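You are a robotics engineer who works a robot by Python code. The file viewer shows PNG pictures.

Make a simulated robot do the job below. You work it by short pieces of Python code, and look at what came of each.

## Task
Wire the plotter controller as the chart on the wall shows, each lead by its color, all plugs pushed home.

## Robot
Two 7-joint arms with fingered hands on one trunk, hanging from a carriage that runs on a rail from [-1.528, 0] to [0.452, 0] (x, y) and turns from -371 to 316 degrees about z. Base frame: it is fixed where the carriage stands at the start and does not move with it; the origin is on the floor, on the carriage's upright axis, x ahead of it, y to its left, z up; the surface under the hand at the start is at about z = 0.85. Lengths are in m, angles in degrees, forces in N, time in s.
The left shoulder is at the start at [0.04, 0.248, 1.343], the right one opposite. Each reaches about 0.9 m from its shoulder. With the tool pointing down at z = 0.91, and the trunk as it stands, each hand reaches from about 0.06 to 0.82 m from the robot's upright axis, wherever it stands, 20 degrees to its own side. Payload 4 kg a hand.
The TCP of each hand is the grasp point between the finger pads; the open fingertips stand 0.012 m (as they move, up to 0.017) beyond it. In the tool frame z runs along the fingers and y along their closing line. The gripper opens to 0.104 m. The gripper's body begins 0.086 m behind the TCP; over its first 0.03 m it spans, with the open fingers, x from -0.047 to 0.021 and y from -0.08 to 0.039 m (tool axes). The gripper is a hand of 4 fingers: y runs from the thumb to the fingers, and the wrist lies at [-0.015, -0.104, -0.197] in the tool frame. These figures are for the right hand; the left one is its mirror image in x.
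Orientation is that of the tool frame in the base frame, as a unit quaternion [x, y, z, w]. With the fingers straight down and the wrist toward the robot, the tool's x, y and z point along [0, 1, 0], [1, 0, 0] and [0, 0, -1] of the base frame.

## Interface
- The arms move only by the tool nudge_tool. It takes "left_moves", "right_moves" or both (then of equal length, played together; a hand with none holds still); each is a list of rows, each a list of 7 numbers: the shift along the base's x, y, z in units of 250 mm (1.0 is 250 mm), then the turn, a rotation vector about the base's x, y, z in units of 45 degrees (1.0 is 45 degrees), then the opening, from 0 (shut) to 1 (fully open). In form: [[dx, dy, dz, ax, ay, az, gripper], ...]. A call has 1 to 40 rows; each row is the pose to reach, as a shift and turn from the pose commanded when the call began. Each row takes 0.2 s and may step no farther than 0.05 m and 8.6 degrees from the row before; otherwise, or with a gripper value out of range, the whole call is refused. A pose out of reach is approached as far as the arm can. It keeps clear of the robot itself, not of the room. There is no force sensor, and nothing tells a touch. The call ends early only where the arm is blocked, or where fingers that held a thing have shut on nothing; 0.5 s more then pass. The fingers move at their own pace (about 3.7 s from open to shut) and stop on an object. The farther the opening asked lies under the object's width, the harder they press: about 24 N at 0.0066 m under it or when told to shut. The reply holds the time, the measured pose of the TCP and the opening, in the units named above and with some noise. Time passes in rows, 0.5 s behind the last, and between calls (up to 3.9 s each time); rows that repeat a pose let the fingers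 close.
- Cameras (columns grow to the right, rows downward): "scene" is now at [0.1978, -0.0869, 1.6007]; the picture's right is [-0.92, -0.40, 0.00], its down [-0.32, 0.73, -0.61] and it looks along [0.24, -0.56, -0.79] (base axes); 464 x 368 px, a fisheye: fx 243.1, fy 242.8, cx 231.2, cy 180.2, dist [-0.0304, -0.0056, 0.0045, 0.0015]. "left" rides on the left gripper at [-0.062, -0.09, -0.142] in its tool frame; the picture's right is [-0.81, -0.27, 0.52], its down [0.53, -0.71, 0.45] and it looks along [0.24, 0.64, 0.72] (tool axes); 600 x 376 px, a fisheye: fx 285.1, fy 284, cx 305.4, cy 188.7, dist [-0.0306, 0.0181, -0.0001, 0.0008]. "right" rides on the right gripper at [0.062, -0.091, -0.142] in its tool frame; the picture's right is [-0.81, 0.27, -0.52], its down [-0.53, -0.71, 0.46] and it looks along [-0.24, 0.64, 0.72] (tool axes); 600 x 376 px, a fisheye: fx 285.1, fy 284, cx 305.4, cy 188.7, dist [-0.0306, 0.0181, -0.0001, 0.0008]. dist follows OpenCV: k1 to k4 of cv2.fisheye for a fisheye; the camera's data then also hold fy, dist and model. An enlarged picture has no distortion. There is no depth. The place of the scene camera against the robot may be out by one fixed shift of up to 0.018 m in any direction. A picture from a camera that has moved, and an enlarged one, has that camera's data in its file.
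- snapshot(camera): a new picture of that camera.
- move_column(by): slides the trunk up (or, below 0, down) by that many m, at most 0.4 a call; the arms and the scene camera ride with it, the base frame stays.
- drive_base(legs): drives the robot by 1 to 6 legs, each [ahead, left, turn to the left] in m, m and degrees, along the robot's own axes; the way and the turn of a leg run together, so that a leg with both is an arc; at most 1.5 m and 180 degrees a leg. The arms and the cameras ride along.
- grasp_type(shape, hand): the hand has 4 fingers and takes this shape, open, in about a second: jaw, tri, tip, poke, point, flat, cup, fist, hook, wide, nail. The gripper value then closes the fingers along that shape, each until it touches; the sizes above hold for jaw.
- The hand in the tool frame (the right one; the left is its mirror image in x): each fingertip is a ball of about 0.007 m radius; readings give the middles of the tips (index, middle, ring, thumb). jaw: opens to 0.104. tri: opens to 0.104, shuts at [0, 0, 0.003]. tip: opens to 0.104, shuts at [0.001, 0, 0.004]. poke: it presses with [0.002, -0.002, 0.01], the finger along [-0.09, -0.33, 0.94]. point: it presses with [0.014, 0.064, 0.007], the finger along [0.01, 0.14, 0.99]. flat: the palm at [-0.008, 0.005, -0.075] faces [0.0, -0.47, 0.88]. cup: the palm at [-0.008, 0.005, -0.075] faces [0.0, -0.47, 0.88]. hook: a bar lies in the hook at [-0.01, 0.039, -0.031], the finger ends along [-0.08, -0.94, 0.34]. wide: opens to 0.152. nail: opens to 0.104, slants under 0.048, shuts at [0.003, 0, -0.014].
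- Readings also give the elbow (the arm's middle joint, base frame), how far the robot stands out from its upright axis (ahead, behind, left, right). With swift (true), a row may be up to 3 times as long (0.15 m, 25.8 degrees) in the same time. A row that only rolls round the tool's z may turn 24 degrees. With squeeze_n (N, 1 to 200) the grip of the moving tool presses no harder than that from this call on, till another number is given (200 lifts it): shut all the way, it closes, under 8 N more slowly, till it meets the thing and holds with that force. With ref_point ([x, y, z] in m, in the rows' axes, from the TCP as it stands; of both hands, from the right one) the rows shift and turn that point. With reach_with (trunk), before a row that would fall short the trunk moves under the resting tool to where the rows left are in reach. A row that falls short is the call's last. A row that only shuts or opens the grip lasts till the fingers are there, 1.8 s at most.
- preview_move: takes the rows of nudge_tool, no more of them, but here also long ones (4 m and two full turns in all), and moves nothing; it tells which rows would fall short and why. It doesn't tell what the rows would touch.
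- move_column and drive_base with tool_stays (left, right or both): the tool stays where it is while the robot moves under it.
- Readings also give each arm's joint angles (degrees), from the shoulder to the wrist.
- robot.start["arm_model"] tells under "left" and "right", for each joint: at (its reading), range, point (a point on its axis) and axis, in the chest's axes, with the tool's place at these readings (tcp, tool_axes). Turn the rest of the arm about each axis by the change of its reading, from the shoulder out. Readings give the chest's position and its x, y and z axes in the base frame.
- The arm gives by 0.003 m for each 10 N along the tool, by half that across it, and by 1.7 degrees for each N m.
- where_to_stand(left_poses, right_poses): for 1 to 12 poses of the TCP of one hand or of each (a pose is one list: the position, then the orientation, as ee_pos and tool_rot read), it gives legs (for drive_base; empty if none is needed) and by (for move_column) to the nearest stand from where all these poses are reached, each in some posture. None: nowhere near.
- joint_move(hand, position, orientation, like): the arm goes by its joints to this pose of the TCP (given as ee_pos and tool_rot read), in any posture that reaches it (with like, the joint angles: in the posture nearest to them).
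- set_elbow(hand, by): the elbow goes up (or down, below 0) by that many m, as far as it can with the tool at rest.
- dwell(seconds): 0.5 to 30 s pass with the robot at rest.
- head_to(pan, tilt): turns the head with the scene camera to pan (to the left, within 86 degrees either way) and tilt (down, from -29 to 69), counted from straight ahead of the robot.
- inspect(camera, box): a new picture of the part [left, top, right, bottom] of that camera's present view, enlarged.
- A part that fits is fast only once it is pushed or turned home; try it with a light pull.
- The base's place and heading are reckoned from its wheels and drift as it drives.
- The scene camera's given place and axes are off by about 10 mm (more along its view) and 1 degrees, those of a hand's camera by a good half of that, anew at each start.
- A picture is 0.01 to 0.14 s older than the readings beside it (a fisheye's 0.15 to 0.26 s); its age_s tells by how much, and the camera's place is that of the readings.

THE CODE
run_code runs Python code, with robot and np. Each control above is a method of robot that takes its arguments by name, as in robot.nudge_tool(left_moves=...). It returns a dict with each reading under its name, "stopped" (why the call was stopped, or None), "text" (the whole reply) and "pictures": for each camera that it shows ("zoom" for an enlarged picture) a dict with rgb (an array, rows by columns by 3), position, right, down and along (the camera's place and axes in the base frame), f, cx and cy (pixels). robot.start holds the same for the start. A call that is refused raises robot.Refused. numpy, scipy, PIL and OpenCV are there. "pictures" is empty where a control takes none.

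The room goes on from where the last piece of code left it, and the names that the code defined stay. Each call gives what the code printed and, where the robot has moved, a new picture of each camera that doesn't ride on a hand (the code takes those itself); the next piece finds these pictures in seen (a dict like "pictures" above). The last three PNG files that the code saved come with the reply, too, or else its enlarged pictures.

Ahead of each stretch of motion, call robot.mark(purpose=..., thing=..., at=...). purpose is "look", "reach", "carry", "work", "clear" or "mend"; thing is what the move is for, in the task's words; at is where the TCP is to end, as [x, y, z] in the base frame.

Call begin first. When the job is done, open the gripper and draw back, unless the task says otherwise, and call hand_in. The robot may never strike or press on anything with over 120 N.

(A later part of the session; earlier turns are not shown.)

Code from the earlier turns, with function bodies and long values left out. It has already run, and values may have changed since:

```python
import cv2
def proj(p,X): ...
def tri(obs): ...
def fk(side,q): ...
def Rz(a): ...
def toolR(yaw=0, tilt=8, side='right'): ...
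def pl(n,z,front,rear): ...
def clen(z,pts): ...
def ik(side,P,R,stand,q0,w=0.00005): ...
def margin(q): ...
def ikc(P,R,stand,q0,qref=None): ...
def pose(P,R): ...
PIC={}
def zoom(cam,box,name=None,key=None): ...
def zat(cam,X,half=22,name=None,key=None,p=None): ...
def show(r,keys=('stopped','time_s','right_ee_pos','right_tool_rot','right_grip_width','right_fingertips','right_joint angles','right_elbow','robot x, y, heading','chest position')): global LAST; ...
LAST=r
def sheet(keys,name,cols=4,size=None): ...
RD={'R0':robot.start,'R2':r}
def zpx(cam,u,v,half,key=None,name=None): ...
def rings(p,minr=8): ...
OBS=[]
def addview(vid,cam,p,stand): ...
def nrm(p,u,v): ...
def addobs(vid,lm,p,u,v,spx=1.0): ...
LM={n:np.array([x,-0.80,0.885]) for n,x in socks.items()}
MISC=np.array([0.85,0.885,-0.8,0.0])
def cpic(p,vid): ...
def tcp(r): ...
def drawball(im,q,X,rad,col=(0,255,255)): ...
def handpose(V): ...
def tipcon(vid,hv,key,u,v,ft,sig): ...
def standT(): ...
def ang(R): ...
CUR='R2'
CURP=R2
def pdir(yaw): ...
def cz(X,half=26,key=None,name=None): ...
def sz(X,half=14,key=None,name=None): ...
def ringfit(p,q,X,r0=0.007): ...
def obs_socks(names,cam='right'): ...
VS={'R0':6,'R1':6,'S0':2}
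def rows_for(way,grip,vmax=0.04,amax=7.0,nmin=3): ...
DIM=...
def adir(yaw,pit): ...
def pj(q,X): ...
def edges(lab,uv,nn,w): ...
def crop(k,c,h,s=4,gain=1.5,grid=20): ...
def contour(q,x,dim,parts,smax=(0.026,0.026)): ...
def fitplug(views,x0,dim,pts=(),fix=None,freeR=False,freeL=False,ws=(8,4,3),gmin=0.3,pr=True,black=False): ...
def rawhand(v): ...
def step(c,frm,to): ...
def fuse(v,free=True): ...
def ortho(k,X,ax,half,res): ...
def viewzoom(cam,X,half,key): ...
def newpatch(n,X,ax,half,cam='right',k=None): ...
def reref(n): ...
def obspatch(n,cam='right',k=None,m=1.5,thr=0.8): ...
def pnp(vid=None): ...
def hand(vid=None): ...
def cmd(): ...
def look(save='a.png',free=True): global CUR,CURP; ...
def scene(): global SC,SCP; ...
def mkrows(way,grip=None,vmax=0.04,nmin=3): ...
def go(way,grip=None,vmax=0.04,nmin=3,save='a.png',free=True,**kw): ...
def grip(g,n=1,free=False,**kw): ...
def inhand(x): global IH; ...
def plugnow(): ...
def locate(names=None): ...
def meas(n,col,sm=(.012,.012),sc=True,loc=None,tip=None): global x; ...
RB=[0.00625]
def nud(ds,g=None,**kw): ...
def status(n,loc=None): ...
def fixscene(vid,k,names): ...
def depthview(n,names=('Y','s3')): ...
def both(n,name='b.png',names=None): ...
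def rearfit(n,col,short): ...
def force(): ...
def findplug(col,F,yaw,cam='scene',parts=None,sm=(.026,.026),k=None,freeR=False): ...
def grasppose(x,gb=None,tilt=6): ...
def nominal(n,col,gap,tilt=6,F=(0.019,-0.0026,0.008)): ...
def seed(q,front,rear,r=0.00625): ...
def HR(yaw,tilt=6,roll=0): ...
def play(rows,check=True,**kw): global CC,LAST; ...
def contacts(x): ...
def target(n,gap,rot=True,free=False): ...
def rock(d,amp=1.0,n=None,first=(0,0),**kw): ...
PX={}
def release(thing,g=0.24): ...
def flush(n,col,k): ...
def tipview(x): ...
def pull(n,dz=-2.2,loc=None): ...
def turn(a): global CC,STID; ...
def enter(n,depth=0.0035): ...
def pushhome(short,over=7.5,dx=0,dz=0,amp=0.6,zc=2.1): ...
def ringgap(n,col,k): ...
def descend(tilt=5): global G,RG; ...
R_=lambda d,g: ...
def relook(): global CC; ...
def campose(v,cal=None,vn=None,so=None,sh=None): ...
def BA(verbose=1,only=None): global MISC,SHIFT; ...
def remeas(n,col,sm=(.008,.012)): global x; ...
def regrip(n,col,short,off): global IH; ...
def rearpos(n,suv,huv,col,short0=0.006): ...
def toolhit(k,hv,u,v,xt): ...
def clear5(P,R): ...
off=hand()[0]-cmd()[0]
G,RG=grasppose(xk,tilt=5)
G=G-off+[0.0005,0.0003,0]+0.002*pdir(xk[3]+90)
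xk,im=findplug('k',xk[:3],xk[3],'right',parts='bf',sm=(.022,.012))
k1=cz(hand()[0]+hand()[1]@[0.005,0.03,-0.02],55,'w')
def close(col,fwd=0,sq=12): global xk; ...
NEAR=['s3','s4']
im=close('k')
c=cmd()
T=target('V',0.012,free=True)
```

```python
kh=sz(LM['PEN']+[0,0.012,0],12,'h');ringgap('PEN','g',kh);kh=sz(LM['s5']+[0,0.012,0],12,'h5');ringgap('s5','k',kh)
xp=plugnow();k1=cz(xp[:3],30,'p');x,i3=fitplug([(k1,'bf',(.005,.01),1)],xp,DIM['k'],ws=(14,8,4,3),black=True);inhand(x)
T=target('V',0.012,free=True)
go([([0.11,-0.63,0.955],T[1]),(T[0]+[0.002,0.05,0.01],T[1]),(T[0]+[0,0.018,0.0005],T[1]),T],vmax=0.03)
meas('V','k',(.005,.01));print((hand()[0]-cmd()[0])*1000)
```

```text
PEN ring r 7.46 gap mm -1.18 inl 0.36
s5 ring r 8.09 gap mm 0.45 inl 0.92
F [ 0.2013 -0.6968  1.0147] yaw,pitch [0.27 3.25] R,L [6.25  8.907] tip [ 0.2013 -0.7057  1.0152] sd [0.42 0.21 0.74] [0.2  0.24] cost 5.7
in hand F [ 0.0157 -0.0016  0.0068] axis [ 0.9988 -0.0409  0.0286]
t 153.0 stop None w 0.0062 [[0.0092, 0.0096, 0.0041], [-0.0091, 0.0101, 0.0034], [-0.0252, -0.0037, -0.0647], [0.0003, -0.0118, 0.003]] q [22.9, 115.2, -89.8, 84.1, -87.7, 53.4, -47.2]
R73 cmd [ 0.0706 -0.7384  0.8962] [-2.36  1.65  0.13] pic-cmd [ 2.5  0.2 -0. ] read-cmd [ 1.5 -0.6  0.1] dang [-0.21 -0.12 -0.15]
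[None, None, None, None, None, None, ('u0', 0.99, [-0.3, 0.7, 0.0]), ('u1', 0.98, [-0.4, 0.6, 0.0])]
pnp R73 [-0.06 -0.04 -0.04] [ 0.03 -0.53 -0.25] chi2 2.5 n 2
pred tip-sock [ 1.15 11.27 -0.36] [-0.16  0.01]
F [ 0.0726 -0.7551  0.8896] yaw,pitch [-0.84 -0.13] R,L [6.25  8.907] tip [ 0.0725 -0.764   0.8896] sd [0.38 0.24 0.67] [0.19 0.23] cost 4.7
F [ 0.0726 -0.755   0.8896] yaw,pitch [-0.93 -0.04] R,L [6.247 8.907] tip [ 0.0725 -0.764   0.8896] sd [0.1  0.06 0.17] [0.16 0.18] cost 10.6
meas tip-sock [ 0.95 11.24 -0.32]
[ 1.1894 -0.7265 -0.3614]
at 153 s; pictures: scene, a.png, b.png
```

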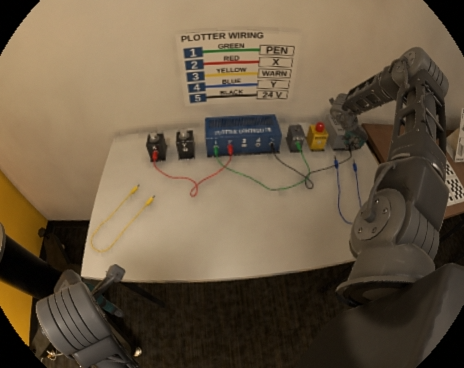

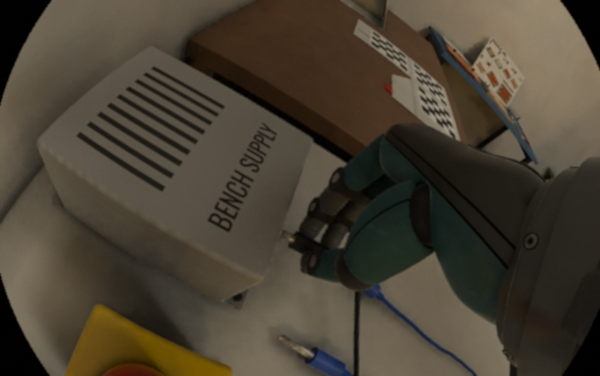

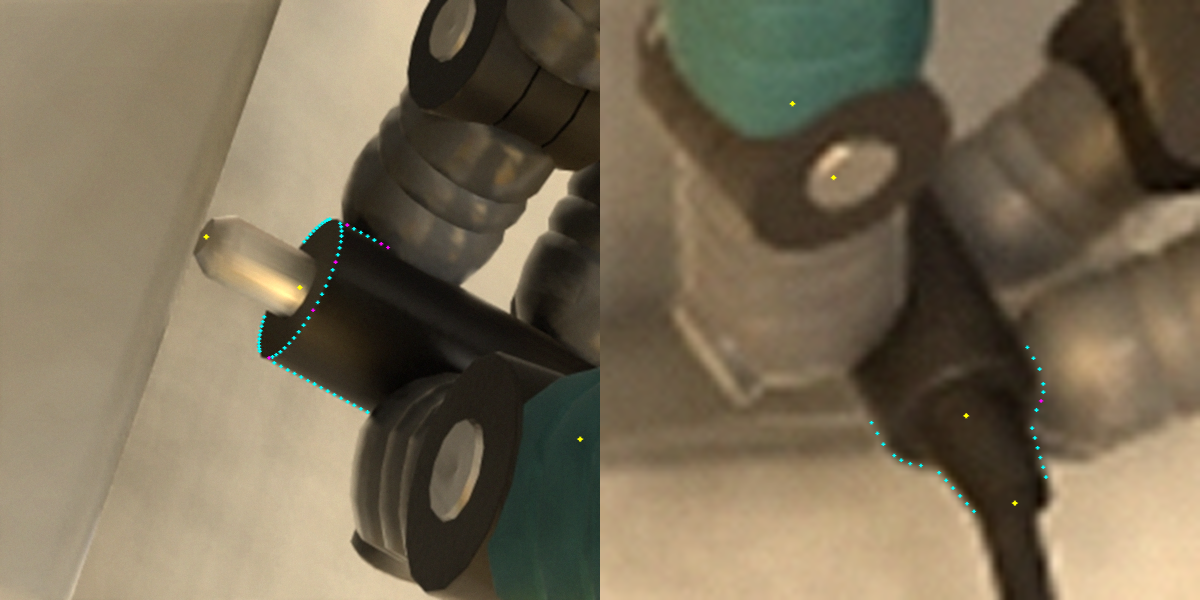

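```python
remeas('V','k',(.005,.01))
robot.mark(purpose='work',thing='black lead',at=target('V',-x[6])[0].tolist())
enter('V',0.004);status('V');force()
```

```text
in hand F [ 0.0157 -0.0015  0.0067] axis [ 0.9992 -0.0275  0.0295]
F [ 0.0728 -0.7552  0.8899] yaw,pitch [-0.92 -0.08] R,L [6.25  8.907] tip [ 0.0726 -0.7641  0.8899] sd [0.38 0.23 0.66] [0.19 0.23] cost 5.0
F [ 0.0726 -0.7551  0.8897] yaw,pitch [-0.98  0.03] R,L [6.249 8.907] tip [ 0.0725 -0.764   0.8897] sd [0.1  0.06 0.18] [0.16 0.18] cost 10.6
in hand F [ 0.0158 -0.0016  0.0065] axis [ 0.9992 -0.027   0.0289]
t 154.7 stop stopped in row 5 (right hand): the held thing left the tool; the commanded pose is now the measured one w 0.0002 [[0.0091, 0.0031, 0.0037], [-0.0074, 0.0047, 0.0046], [-0.0245, -0.0068, -0.0559], [0.0001, -0.0052, 0.0023]] q [23.1, 113.5, -89.3, 80.3, -86.8, 53.8, -50.1]
R74 cmd [ 0.0697 -0.7539  0.8969] [-1.79  1.62 -0.03] pic-cmd [ 1.6 -1.9  1.4] read-cmd [0. 0. 0.] dang [-0.01 -0.03 -0.05]
[None, None, None, None, None, None, ('u0', 0.98, [0.3, -0.4, -0.0]), ('u1', 0.98, [-0.0, -0.4, 0.0])]
pnp R74 [ 0.04 -0.07  0.02] [-0.78  0.46 -0.57] chi2 1.4 n 2
pred tip-sock [-0.6  -3.94  0.92] [-0.24 -0.11] hand-cmd [ 0.2 -0.4  0. ]
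no obs
gauge N (x,y) 0 0
at 155 s; pictures: scene, b.png
```

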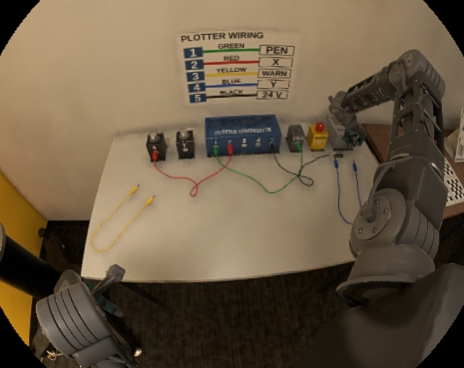

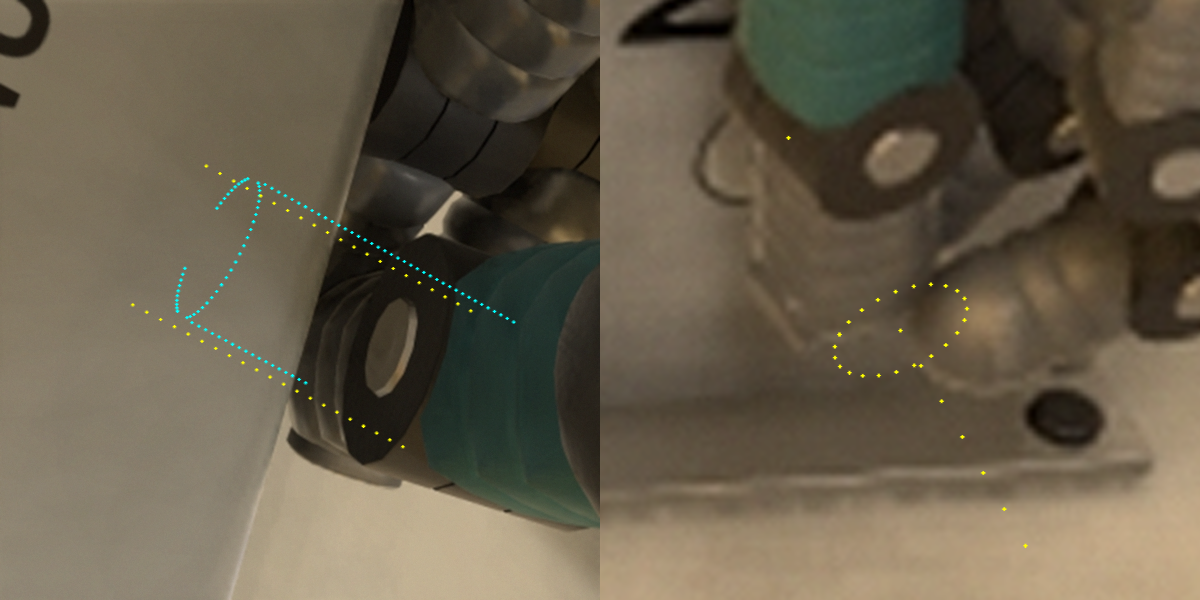

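```python
CC=hand();Q,t=standT();CC=(Q.T@(CC[0]-t)-[0.001,-0.0007,0],Q.T@CC[1])
k=sz([0.17,-0.70,0.86],30,'g');k2=sz([0.13,-0.73,0.86],12,'g2');sheet([k,k2,CUR],'b.png',3)
```

```text
at 155 s; pictures: b.png
```

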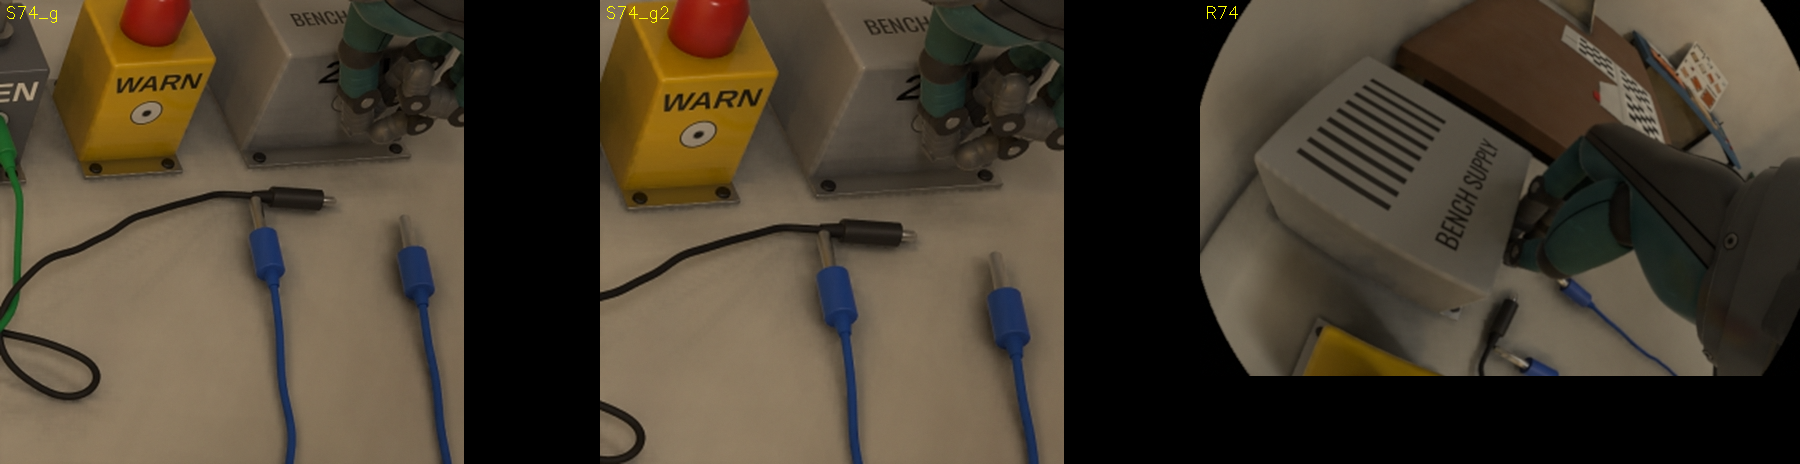

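```python
import inspect as _ins
from PIL import Image
p=robot.snapshot(camera='scene')['pictures']['scene']
Image.fromarray(p['rgb']).resize((1392,1104),Image.LANCZOS).save('a.png')
p2=robot.snapshot(camera='right')['pictures']['right']
Image.fromarray(p2['rgb']).resize((1200,752),Image.LANCZOS).save('b.png')
Image.fromarray(PIC['S74_g2']['rgb']).save('c.png')
print(PIC['S74_g2']['rgb'].shape)
```

```text
(464, 464, 3)
at 155 s; pictures: a.png, b.png, c.png
```

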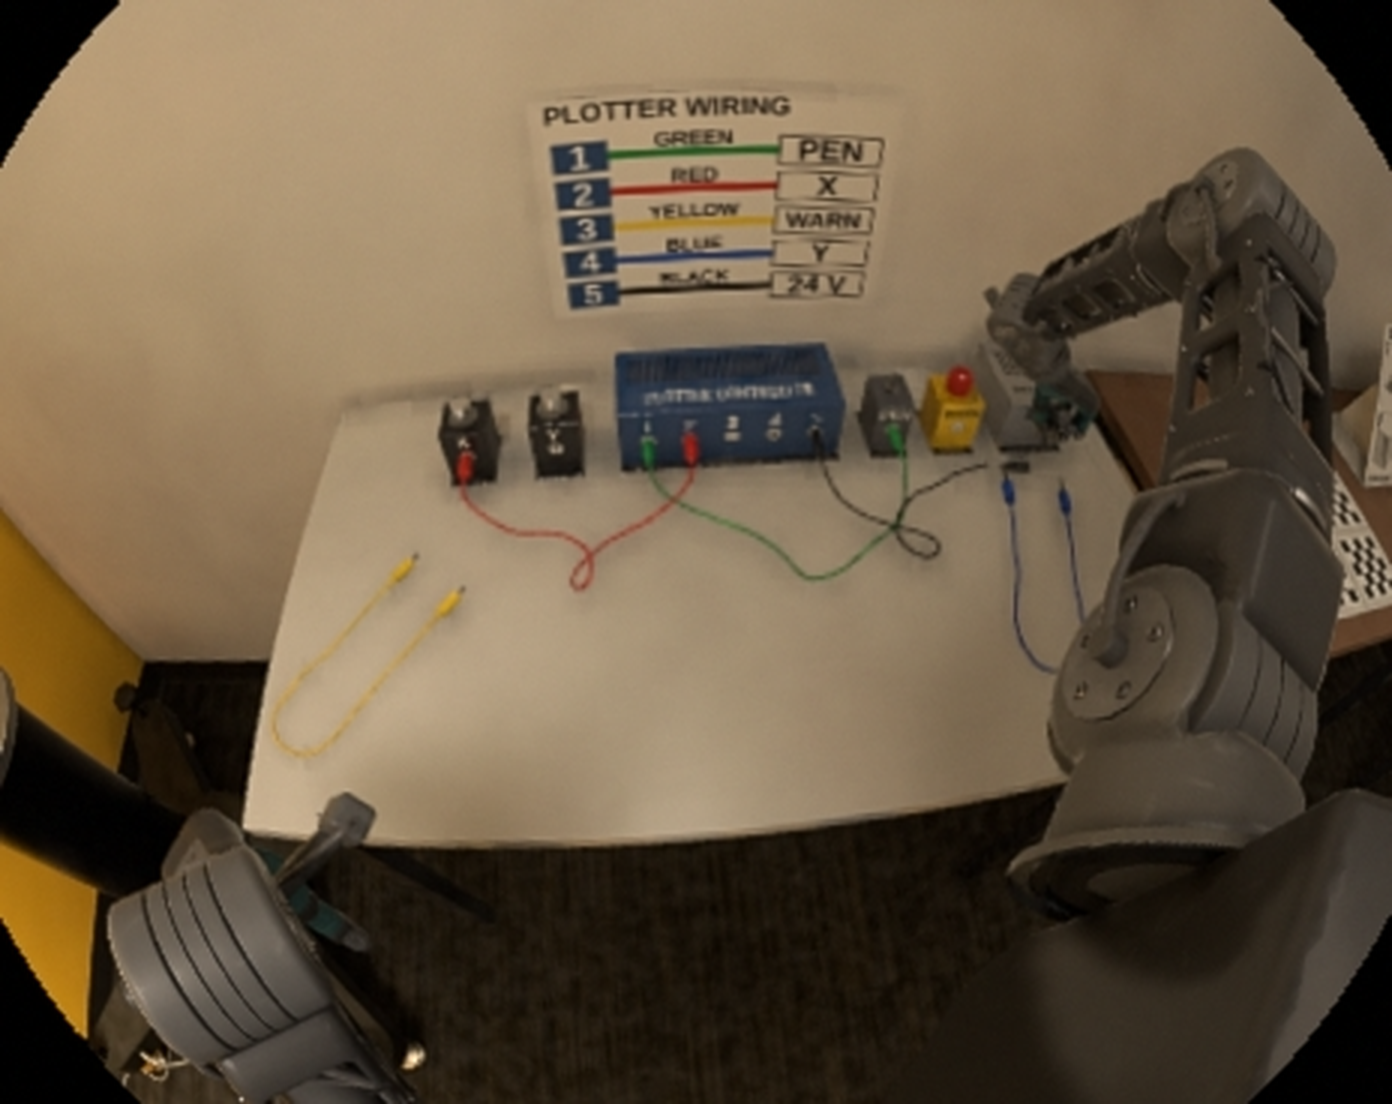

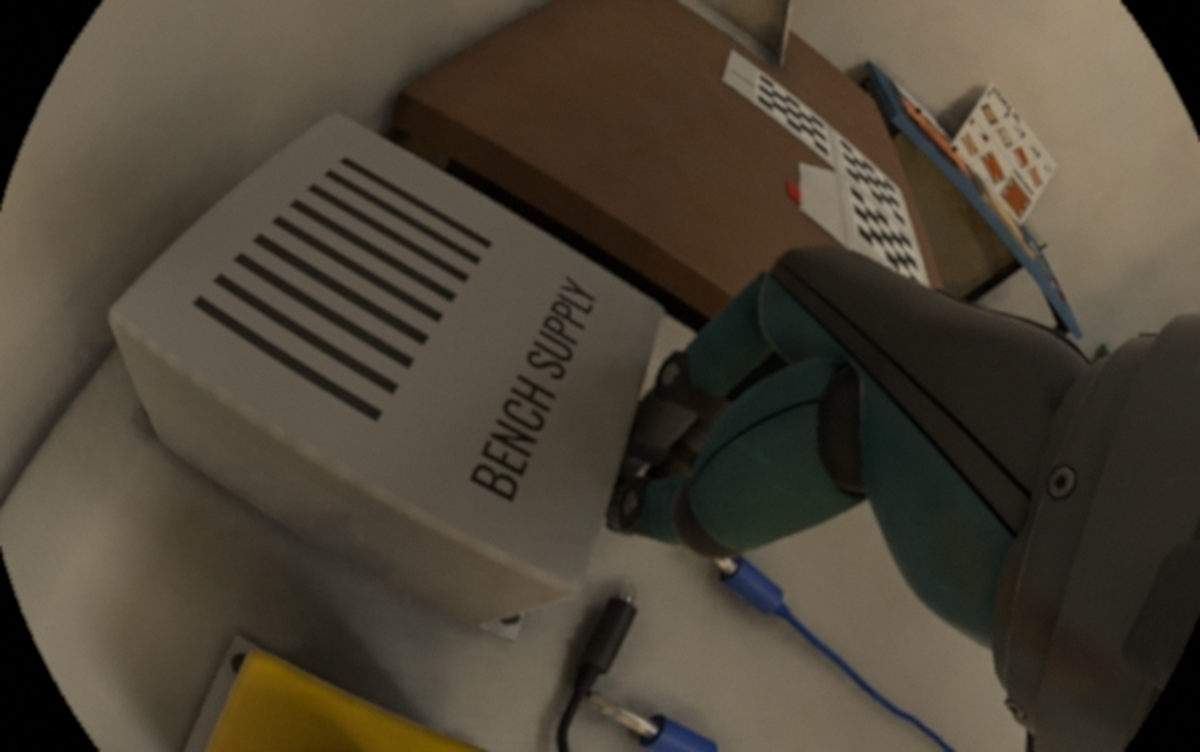

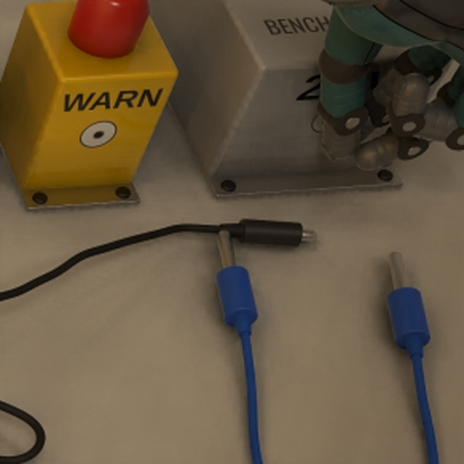

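```python
q=cpic(PIC['S74_g2'],'S74');F,yw=seed(q,(302,235),(240,231));print(F,yw)
xk,im=findplug('k',F,yw,cam='scene')
xk2,im2=findplug('k',xk[:3],xk[3],cam='right')
sheet([im,im2],'b.png',2)
```

```text
[ 0.0912 -0.7279  0.8562] -100.39402229909003
F [ 0.0936 -0.7284  0.8562] yaw,pitch [-100.8   -0. ] R,L [6.245 8.907] tip [ 0.0848 -0.7268  0.8562] sd [0.12 0.17 0.02] [0.51 0.05] cost 6.3
F [ 0.0938 -0.7284  0.8562] yaw,pitch [-100.83   -0.  ] R,L [6.259 8.907] tip [ 0.085  -0.7267  0.8562] sd [0.03 0.03 0.01] [0.1  0.05] cost 5.5
at 155 s; pictures: b.png
```

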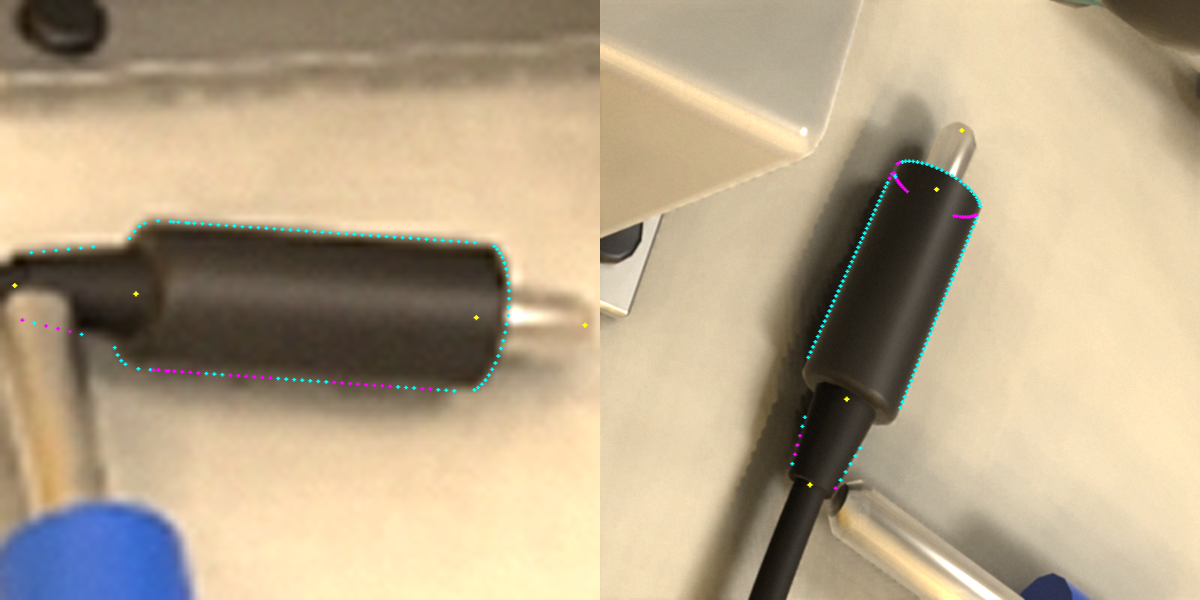

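```python
RB[0]=0.00752
xb2,i2=findplug('b',PX['b2'][:3],-15);xb1,i1=findplug('b',PX['b1'][:3],-13)
sheet([i1,i2],'b.png',2)
k=sz(np.array([0.25,-0.62,0.86]),55,'w');Image.fromarray(PIC[k]['rgb']).resize((928,928),Image.LANCZOS).save('a.png')
k=sz(np.array([0.29,-0.63,0.86]),22,'w2');Image.fromarray(PIC[k]['rgb']).resize((928,928),Image.LANCZOS).save('c.png')
print(NEAR); print(LAST['text'])
```

```text
F [ 0.059  -0.6817  0.8574] yaw,pitch [-14.97  -0.  ] R,L [ 7.502 29.8  ] tip [ 0.0513 -0.7105  0.8574] sd [0.12 0.14 0.02] [0.32 0.05] cost 10.9
F [ 0.1374 -0.7031  0.8574] yaw,pitch [-11.54  -0.  ] R,L [ 7.502 29.8  ] tip [ 0.1314 -0.7323  0.8574] sd [0.12 0.15 0.02] [0.33 0.05] cost 11.8
['s3', 's4']
time_s: 154.7
left_ee_pos: [0.8411, -0.2315, 1.0494]
left_tool_rot: [0.859, 0.513, 0.0, 0.0]
left_grip_width: 0.1034
left_shape: jaw
left_fingertips: [[-0.0065, 0.0579, 0.003], [0.0115, 0.0585, 0.0041], [0.0284, 0.0604, 0.0006], [-0.0002, -0.0584, 0.0018]]
left_joint angles: [26.3, -10.0, -38.2, 118.0, -15.9, -114.8, 30.1]
left_elbow: [0.7046, 0.0566, 0.984]
right_ee_pos: [0.071, -0.7536, 0.8969]
right_tool_rot: [-0.696, 0.718, -0.01, -0.01]
right_grip_width: 0.0002
right_shape: tri
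right_fingertips: [[0.0091, 0.0031, 0.0037], [-0.0074, 0.0047, 0.0046], [-0.0245, -0.0068, -0.0559], [0.0001, -0.0052, 0.0023]]
right_joint angles: [23.1, 113.5, -89.3, 80.3, -86.8, 53.8, -50.1]
right_elbow: [0.1793, -0.4917, 1.3497]
right joints allow a turn about the tool's z of: [70.0, -160.0]
trunk travel left (down, up): [-0.376, 0.387]
robot x, y, heading: [0.4448, 0.0009, -28.5]
stands out: [0.536, 0.094, 0.314, 0.877]
chest position: [0.4445, 0.0, 1.2544]
chest axes: [[0.8796, -0.4757, 0.0], [0.4757, 0.8796, 0.0], [0.0, 0.0, 1.0]]
head pan, tilt: [-66.5, 52.5]
stopped in row 5 (right hand): the held thing left the tool; the commanded pose is now the measured one
at 155 s; pictures: b.png, a.png, c.png
```

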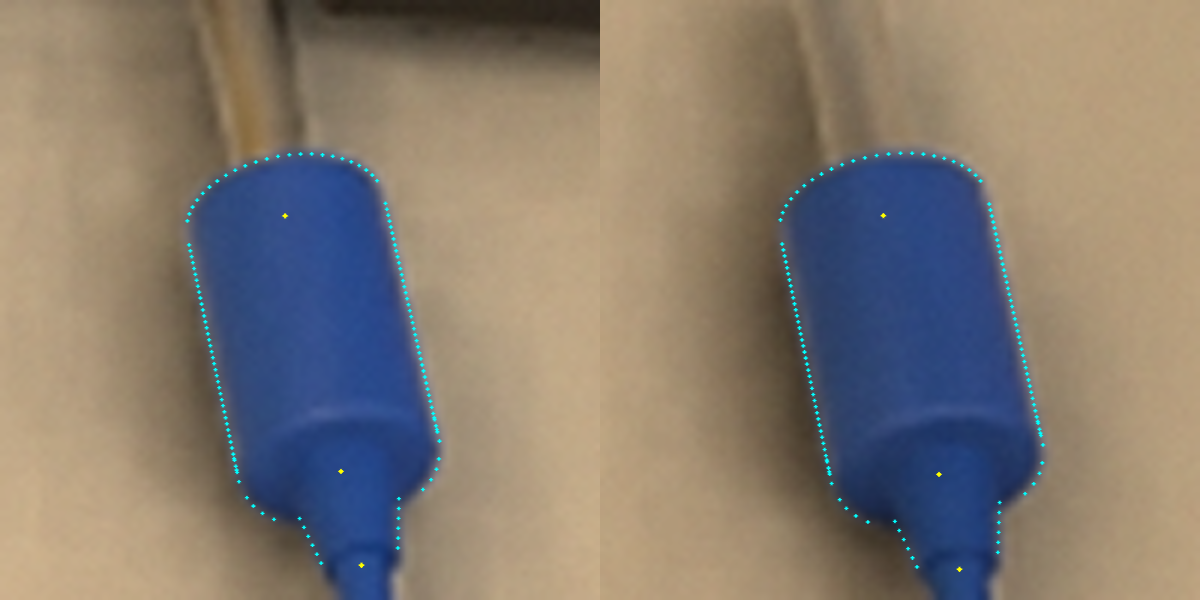

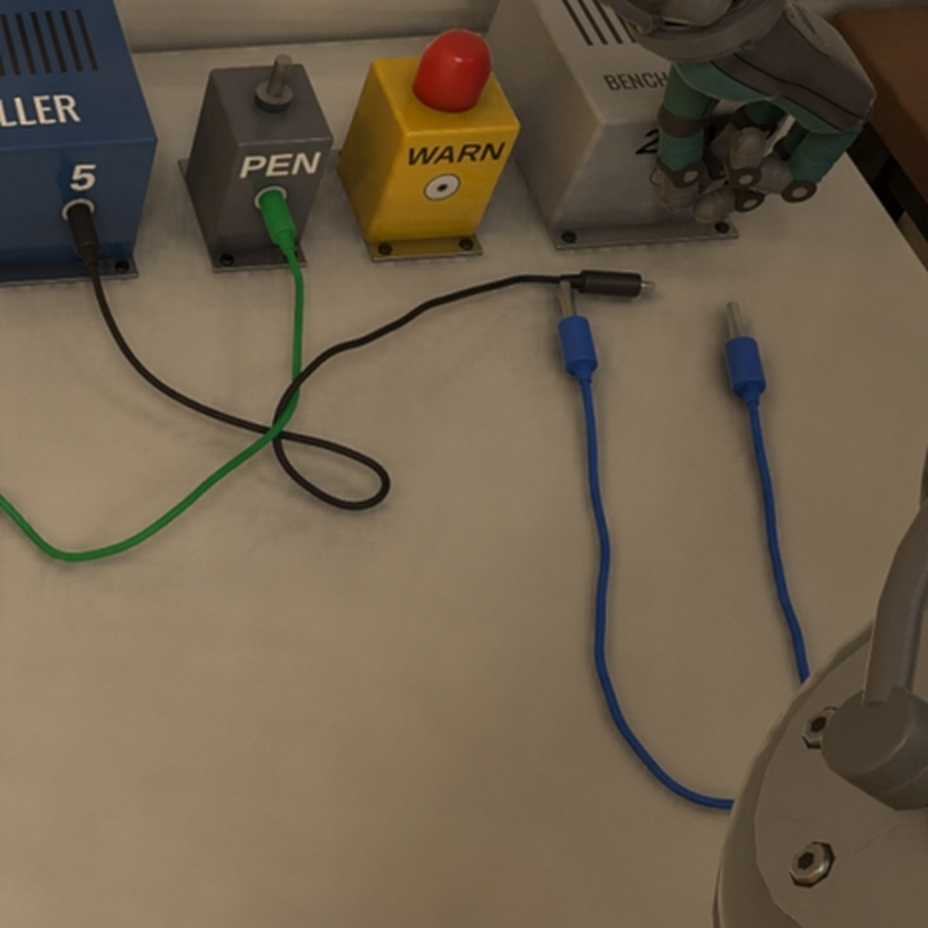

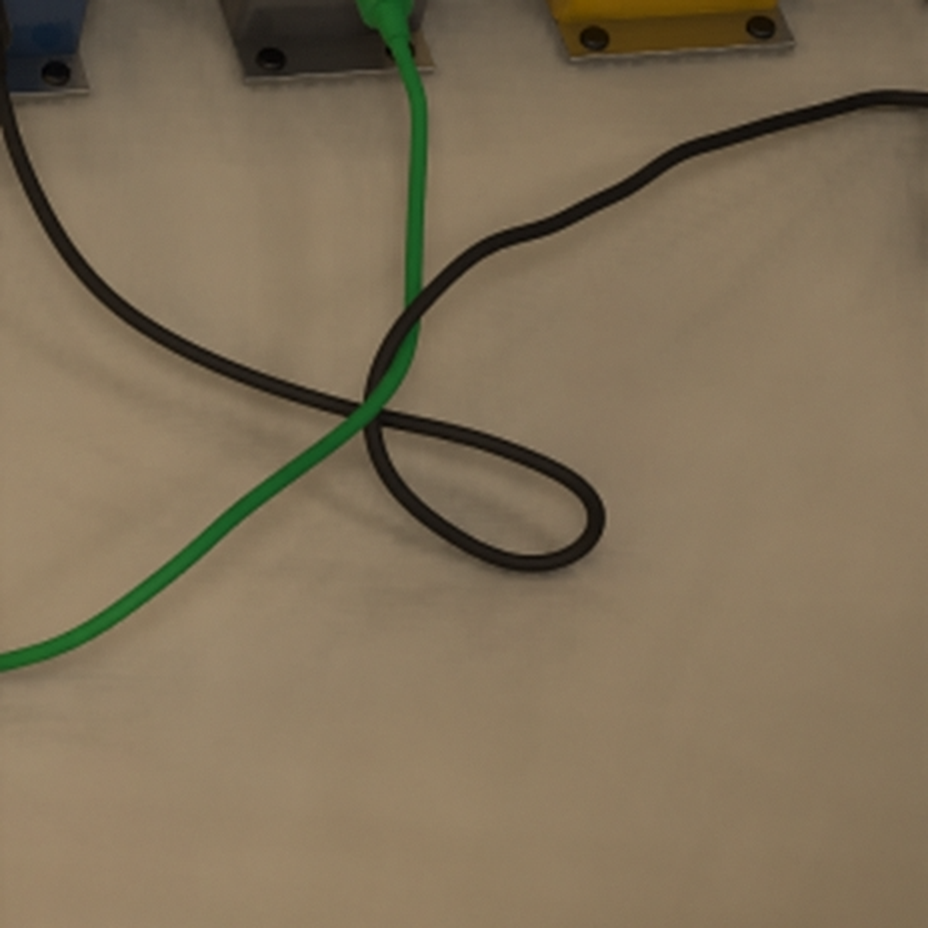

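```python
xk=xb2.copy();G,RG=grasppose(xk,tilt=5)
robot.mark(purpose='reach',thing='blue lead, first plug',at=G.tolist())
c=cmd()
go([(c[0]+[-0.002,0.035,0.0],HR(-8,3)),(G+[0,0,0.021],RG)],grip=lambda i,n:min(0.24,0.06*(i+1)),vmax=0.03,save=None)
VS[CUR]=np.array([1.5,1.5,1.5,4,4,4]);NEAR=['V','WARN']
try: obs_socks(NEAR)
except Exception as e: print(e)
locate()
xk,im=findplug('b',xk[:3],xk[3],'right',parts='bf',sm=(.02,.02));contacts(xk);print('hand-cmd',((hand()[0]-cmd()[0])*1000).round(1))
sheet([im,CURP['rgb']],'b.png',2)
```

```text
t 156.3 stop None w 0.0231 [[0.0084, 0.0199, 0.0038], [-0.009, 0.0189, 0.0041], [-0.0245, -0.0068, -0.0559], [-0.0005, -0.0209, 0.0027]] q [19.9, 119.0, -93.6, 95.5, -86.9, 51.2, -27.5]
R75 cmd [ 0.0625 -0.6648  0.8822] [-16.97   5.    -0.  ] pic-cmd [ 1.2 -2.   1.1] read-cmd [-0.2 -1.4  0.4] dang [-0.08 -0.03  0.31]
R75_V off mm [ 0.25  0.   -0.26] px [-1.4  5.6] r 7.03 inl 0.15
R75_WARN off mm [-0.02  0.   -0.01] px [ 0.4 -0.7] r 5.2 inl 0.75
[None, None, None, None, None, None, ('u0', 0.98, [-0.6, 0.8, 0.0]), ('u1', 0.99, [-0.7, 0.9, 0.0])]
pnp R75 [0.09 0.15 0.35] [ 0.44 -0.69 -0.31] chi2 6.5 n 3
F [ 0.0582 -0.6818  0.8574] yaw,pitch [-14.94   0.01] R,L [ 7.489 29.8  ] tip [ 0.0506 -0.7106  0.8574] sd [0.03 0.02 0.02] [0.16 0.05] cost 8.7
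index s,lat,up [ -7.6 -20.1  22.2] | middle s,lat,up [-24.9 -18.6  20.4] | thumb s,lat,up [-15.4  21.   22.3] | 
hand-cmd [-0.1 -1.8  0.4]
at 156 s; pictures: scene, b.png
```

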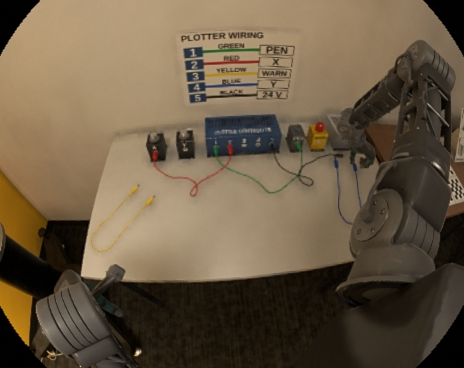

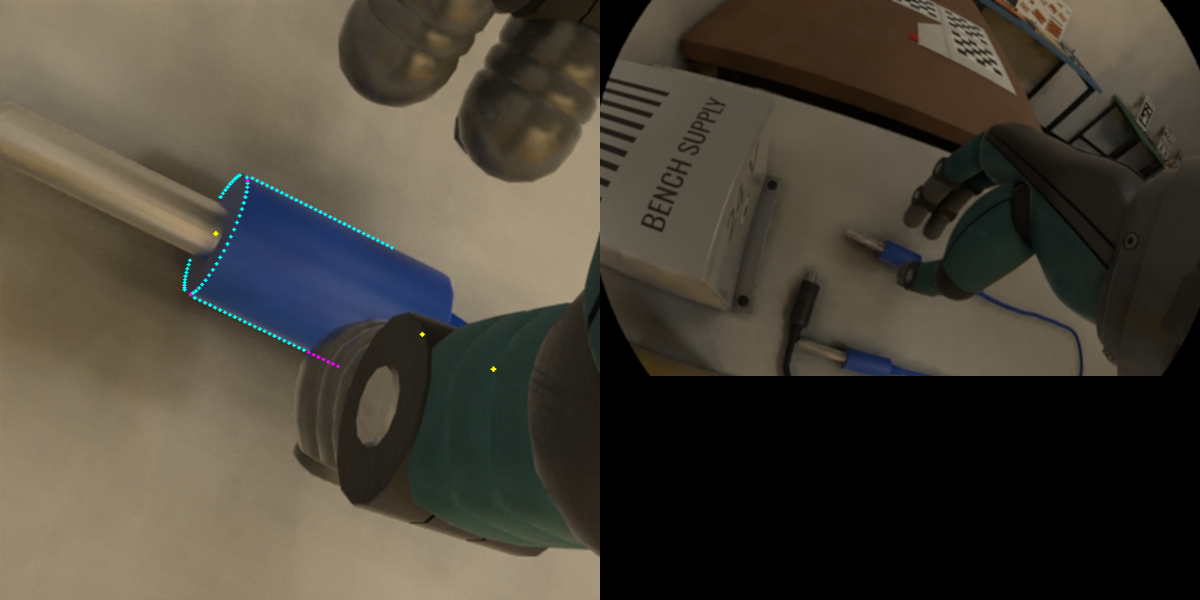

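```python
ks=obs_socks(['V','WARN','s4','s3'],'scene')
def mark(k,X,gain=1.5):
    im=np.clip(PIC[k]['rgb']*gain,0,255).astype(np.uint8);q=cpic(PIC[k],k.split('_')[0])
    for t in pj(q,np.atleast_2d(X)): cv2.circle(im,tuple(np.round(t*8).astype(int)),8,(0,255,255),-1,cv2.LINE_AA,3)
    return im
th=np.linspace(0,2*np.pi,24)[:-1];ring=lambda n,r=0.0083:np.r_[LM[n]+r*np.c_[np.cos(th),0*th,np.sin(th)],[LM[n]]]
print([ (o[0]) for o in OBS if o[1]=='V'])
print([k for k in PIC if k.split('_')[0] in('R72','R73','R74','S72','S73','R71')])
sheet([mark('R75_V',ring('V')),crop(ks[0],(232,232),50,6),mark('R75_WARN',ring('WARN')),crop(ks[1],(232,232),50,6)],'b.png',2)
for v in ['R%d'%i for i in range(66,75)]: print(v,RD[v]['time_s'],RD[v]['right_grip_width'],RD[v]['right_fingertips'],RD[v]['right_ee_pos'])
```

```text
S75_V off mm [0.32 0.   0.28] px [-0.4 -0.4] r 7.9 inl 0.67
S75_WARN off mm [ 0.19 -0.    0.38] px [-0.1 -0.5] r 8.09 inl 0.81
S75_s4 off mm [ 0.07 -0.    0.48] px [-0.1 -0.7] r 8.09 inl 0.94
S75_s3 off mm [0.11 0.   0.48] px [-0.2 -0.7] r 8.09 inl 0.96
['S0', 'R32', 'R33', 'S44', 'S55', 'R55', 'S75']
['R71', 'R71_s3', 'R71_s4', 'R71_t1', 'R71_t2', 'R71_t3', 'R71_t4', 'R71_t5', 'R71_u0', 'R71_u1', 'R71_f', 'R72', 'S72_g', 'S72_h', 'S72_h5', 'R72_p', 'R73', 'R73_u0', 'R73_u1', 'R73_p', 'S73_z', 'R74', 'R74_u0', 'R74_u1', 'R74_p', 'R74_f']
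R66 133.9 0.0073 [[0.0095, 0.0098, 0.004], [-0.0109, 0.0089, 0.0025], [-0.0251, -0.0046, -0.0647], [-0.0005, -0.0113, 0.0018]] [0.281, -0.7506, 0.8921]
R67 135.2 0.0072 [[0.0073, 0.0105, 0.004], [-0.0109, 0.0089, 0.0025], [-0.0251, -0.004, -0.0664], [-0.0005, -0.0113, 0.0018]] [0.2831, -0.7554, 0.8926]
R68 136.5 0.0068 [[0.0061, 0.0085, 0.0041], [-0.0061, 0.0101, 0.0045], [-0.0251, -0.004, -0.0664], [-0.0005, -0.0113, 0.0018]] [0.2823, -0.7561, 0.8932]
R69 140.2 0.0207 [[0.0088, 0.0175, 0.0035], [-0.0084, 0.0174, 0.0029], [-0.0249, -0.0073, -0.0552], [0.0004, -0.0184, 0.0025]] [0.4219, -0.7059, 0.8792]
R70 141.4 0.0198 [[0.009, 0.0163, 0.0038], [-0.0089, 0.016, 0.0027], [-0.0249, -0.0073, -0.0552], [-0.0003, -0.0171, 0.0034]] [0.4209, -0.7052, 0.8606]
R71 142.7 0.0073 [[0.0092, 0.0096, 0.0041], [-0.0091, 0.0101, 0.0034], [-0.0251, -0.0061, -0.0594], [0.0003, -0.0118, 0.003]] [0.4217, -0.705, 0.8626]
R72 145.7 0.0066 [[0.0092, 0.0096, 0.0041], [-0.0091, 0.0101, 0.0034], [-0.0252, -0.0037, -0.0647], [0.0003, -0.0118, 0.003]] [0.2007, -0.6808, 1.0195]
R73 153.0 0.0062 [[0.0092, 0.0096, 0.0041], [-0.0091, 0.0101, 0.0034], [-0.0252, -0.0037, -0.0647], [0.0003, -0.0118, 0.003]] [0.0735, -0.7387, 0.8963]
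R74 154.7 0.0002 [[0.0091, 0.0031, 0.0037], [-0.0074, 0.0047, 0.0046], [-0.0245, -0.0068, -0.0559], [0.0001, -0.0052, 0.0023]] [0.071, -0.7536, 0.8969]
at 156 s; pictures: b.png
```

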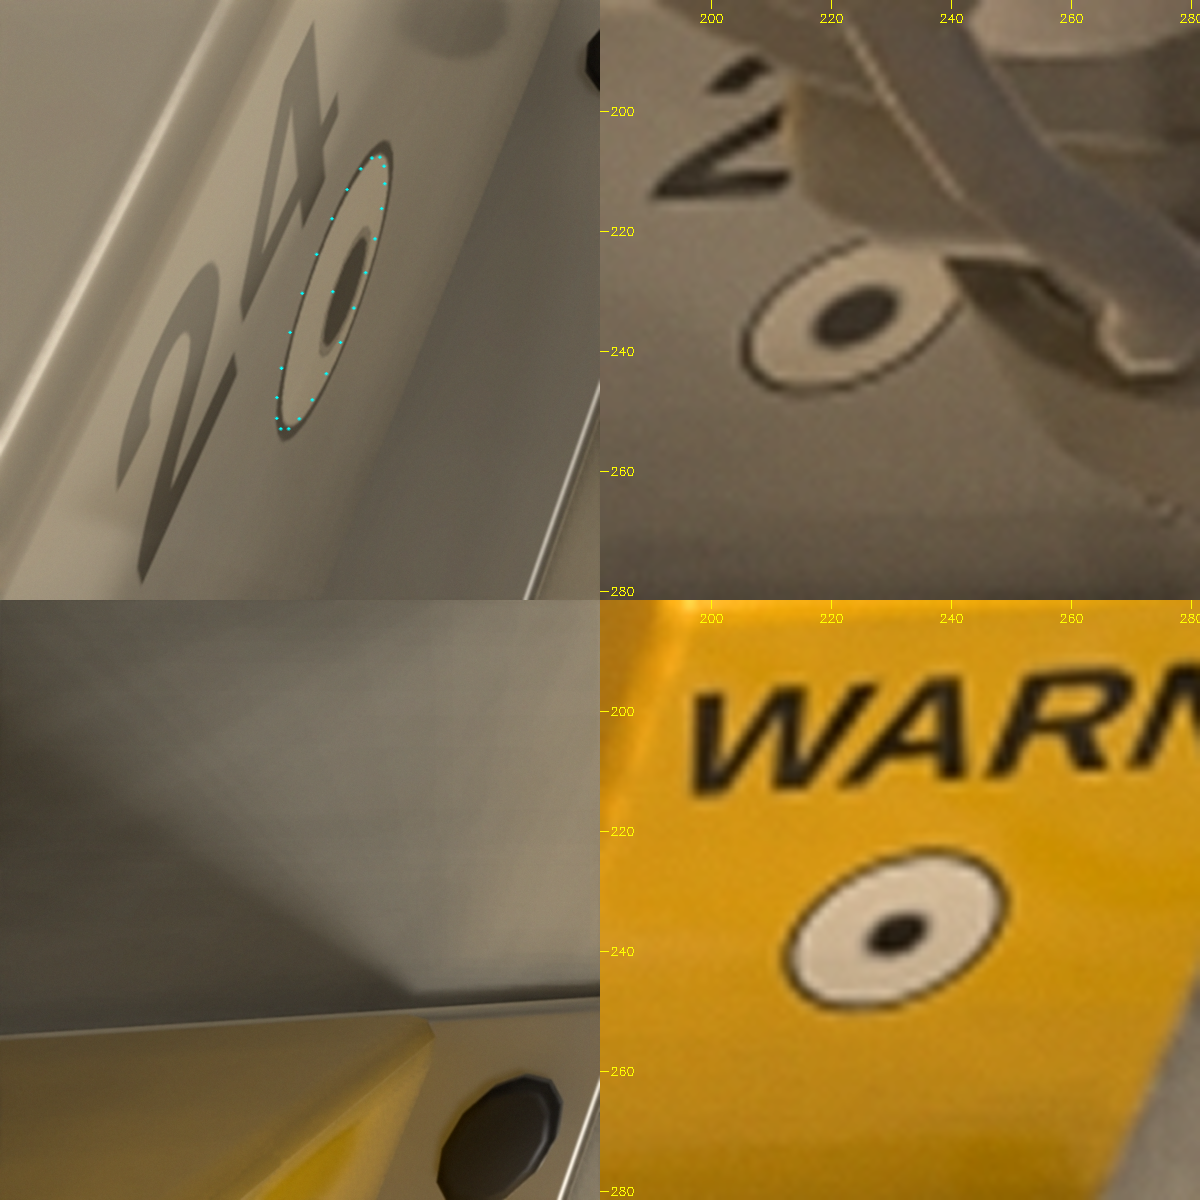

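```python
OBS[:]=[o for o in OBS if not(o[0]=='R75' and o[1]=='WARN')]
addobs('R75','V','R75_V',333.8,291.5,1.5);pnp();NEAR=[]
xk,im=findplug('b',xk[:3],xk[3],'right',parts='bf',sm=(.02,.02))
descend(5);VS[CUR]=np.array([1.5,1.5,1.5,4,4,4]);locate()
xk,im=findplug('b',xk[:3],xk[3],'right',parts='bf',sm=(.012,.012));contacts(xk)
P,R=hand();s_=[(P+R@LAST['right_fingertips'][i]-xk[:3])@adir(*xk[3:5]) for i in (0,1)]
if s_[1]>-0.0275 and s_[0]<-0.006:
    im2=close('b');sheet([im,im2],'b.png',2)
else: sheet([im],'b.png',1)
```

```text
pnp R75 [0.05 0.11 0.1 ] [ 0.56 -0.98 -0.32] chi2 2.2 n 3
F [ 0.0588 -0.6819  0.8574] yaw,pitch [-15.23   0.01] R,L [ 7.486 29.8  ] tip [ 0.0509 -0.7106  0.8574] sd [0.03 0.02 0.02] [0.16 0.05] cost 9.9
t 157.8 stop None w 0.0235 [[0.0084, 0.0199, 0.0038], [-0.009, 0.0189, 0.0041], [-0.0245, -0.0068, -0.0559], [-0.0005, -0.0209, 0.0027]] q [19.2, 116.0, -94.5, 94.0, -87.7, 49.8, -25.9]
R76 cmd [ 0.0619 -0.6632  0.8604] [-17.23   5.    -0.  ] pic-cmd [ 0.8 -1.   2.8] read-cmd [0.7 0.1 1.3] dang [ 0.19 -0.09  0.41]
[None, None, None, None, None, None, ('u0', 0.99, [0.6, -0.8, -0.0]), ('u1', 0.99, [0.3, -0.8, -0.0])]
pnp R76 [ 0.01 -0.   -0.01] [-0.81  0.39 -0.54] chi2 0.3 n 2
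F [ 0.0593 -0.682   0.8574] yaw,pitch [-15.13   0.01] R,L [ 7.504 29.8  ] tip [ 0.0515 -0.7108  0.8574] sd [0.04 0.03 0.02] [0.21 0.05] cost 10.8
index s,lat,up [-10.8 -22.6   1.6] | middle s,lat,up [-28.  -21.   -0.2] | thumb s,lat,up [-18.3  18.5   1.6] |
at 158 s; pictures: scene, b.png
```

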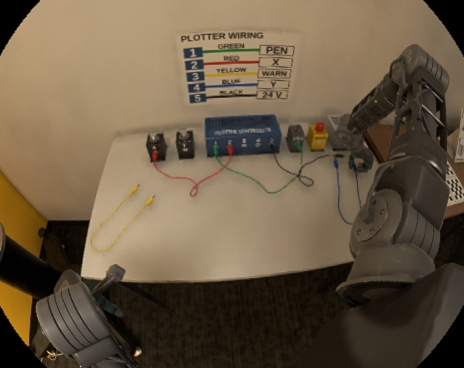

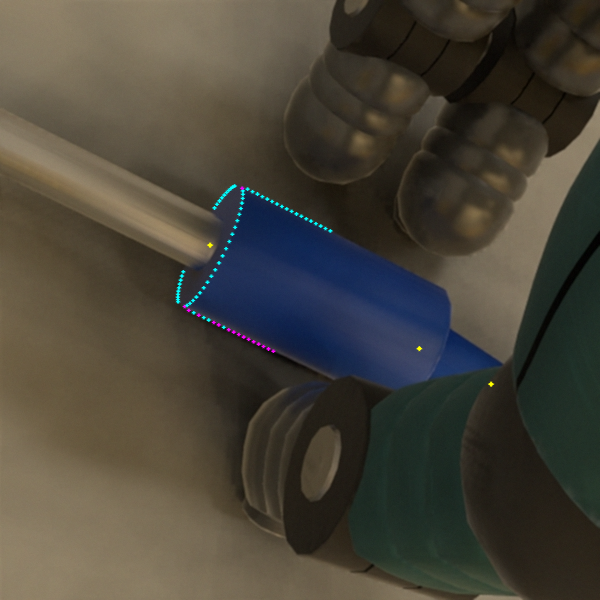

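```python
def close2(col,d,sq=12,g1=0.17):
    global xk
    Q,_=standT();r=[*map(float,(np.array(d)/250)@Q),0,0,0]
    play([r+[g1],r+[0.0]],False,squeeze_n=sq);look(None,False);VS[CUR]=np.array([1.5,1.5,1.5,4,4,4])
    obs_socks(NEAR);locate()
    xk,im=findplug(col,xk[:3],xk[3],'right',parts='bf',sm=(.008,.012));contacts(xk);inhand(xk);return im
im=close2('b',2.5*pdir(-15)+0.8*pdir(75),g1=0.19);sheet([im],'b.png',1)
```

```text
t 159.0 stop None w 0.0178 [[0.0078, 0.0159, 0.0041], [-0.0078, 0.0154, 0.0022], [-0.0247, -0.0072, -0.0634], [0.0008, -0.0094, 0.0017]] q [19.3, 115.7, -94.4, 93.5, -87.5, 49.9, -26.0]
R77 cmd [ 0.0621 -0.6658  0.8604] [-17.23   5.    -0.  ] pic-cmd [ 0.9 -0.1  1.5] read-cmd [-1.2  0.8  0.8] dang [ 0.17 -0.1   0.42]
[None, None, None, None, None, None, ('u0', 0.97, [-0.4, -0.4, 0.0]), ('u1', 0.97, [-0.7, -0.4, 0.0])]
pnp R77 [ 0.   -0.01 -0.  ] [-0.01 -0.06 -0.7 ] chi2 0.1 n 2
F [ 0.0612 -0.684   0.8575] yaw,pitch [-28.89  -0.  ] R,L [ 7.519 29.8  ] tip [ 0.0468 -0.7101  0.8575] sd [0.13 0.07 0.02] [0.49 0.05] cost 3.9
index s,lat,up [ -5.3 -22.1   0.1] | middle s,lat,up [-20.8 -24.8   0.7] | thumb s,lat,up [-17.5   1.2   1.7] | 
in hand F [ 0.0175 -0.0047  0.0049] axis [0.9752 0.2044 0.085 ]
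at 159 s; pictures: scene, b.png
```

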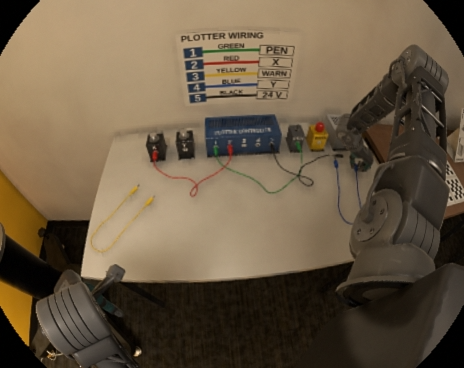

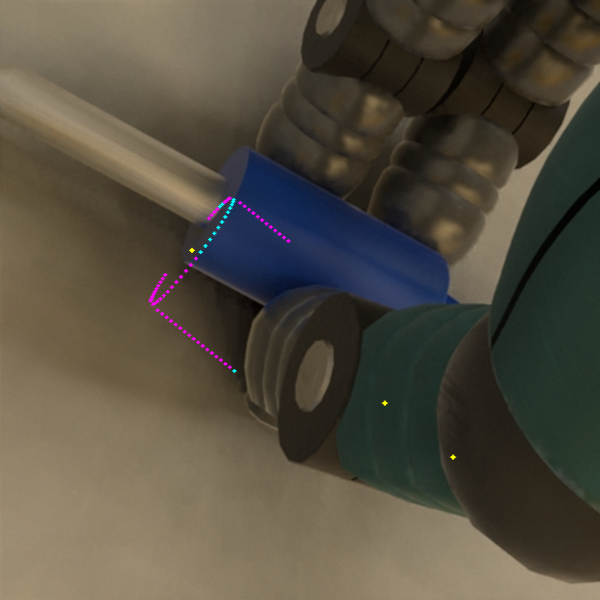

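```python
def refit(col,s0=0.008):
    "seed the fit from the fingertips"
    global xk
    P,R=hand();T=np.array(LAST['right_fingertips']);W=P+T@R.T;a=W[0]-W[1];a[2]=0;a/=np.linalg.norm(a);yaw=np.degrees(np.arctan2(a[0],-a[1]));l=pdir(yaw+90)
    best=None
    for ds in(-0.002,0,0.002):
        F=W[0]+a*(s0+ds)+l*((W[3]-W[0])@l)/2
        x_,im=findplug(col,F,yaw,'right',parts='bf',sm=(.008,.012),k=CUR+'_f' if CUR+'_f' in PIC else None)
        if ds==0: best=(x_,im)
    xk=best[0];contacts(xk);inhand(xk);return best[1]
im=refit('b');sheet([im],'b.png',1)
```

```text
F [ 0.0553 -0.6786  0.8575] yaw,pitch [-16.71   0.  ] R,L [ 7.519 29.8  ] tip [ 0.0467 -0.7072  0.8575] sd [0.06 0.07 0.02] [0.59 0.05] cost 7.8
F [ 0.0546 -0.6812  0.8574] yaw,pitch [-17.13  -0.01] R,L [ 7.502 29.8  ] tip [ 0.0458 -0.7097  0.8574] sd [0.04 0.03 0.02] [0.23 0.05] cost 15.5
F [ 0.0546 -0.6812  0.8574] yaw,pitch [-17.13  -0.01] R,L [ 7.502 29.8  ] tip [ 0.0458 -0.7097  0.8574] sd [0.04 0.03 0.02] [0.23 0.05] cost 15.5
index s,lat,up [ -9.  -13.5   0.1] | middle s,lat,up [-24.7 -13.    0.7] | thumb s,lat,up [-16.2  11.8   1.7] | 
in hand F [0.0168 0.0024 0.0049] axis [0.9963 0.0006 0.0855]
at 159 s; pictures: b.png
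```

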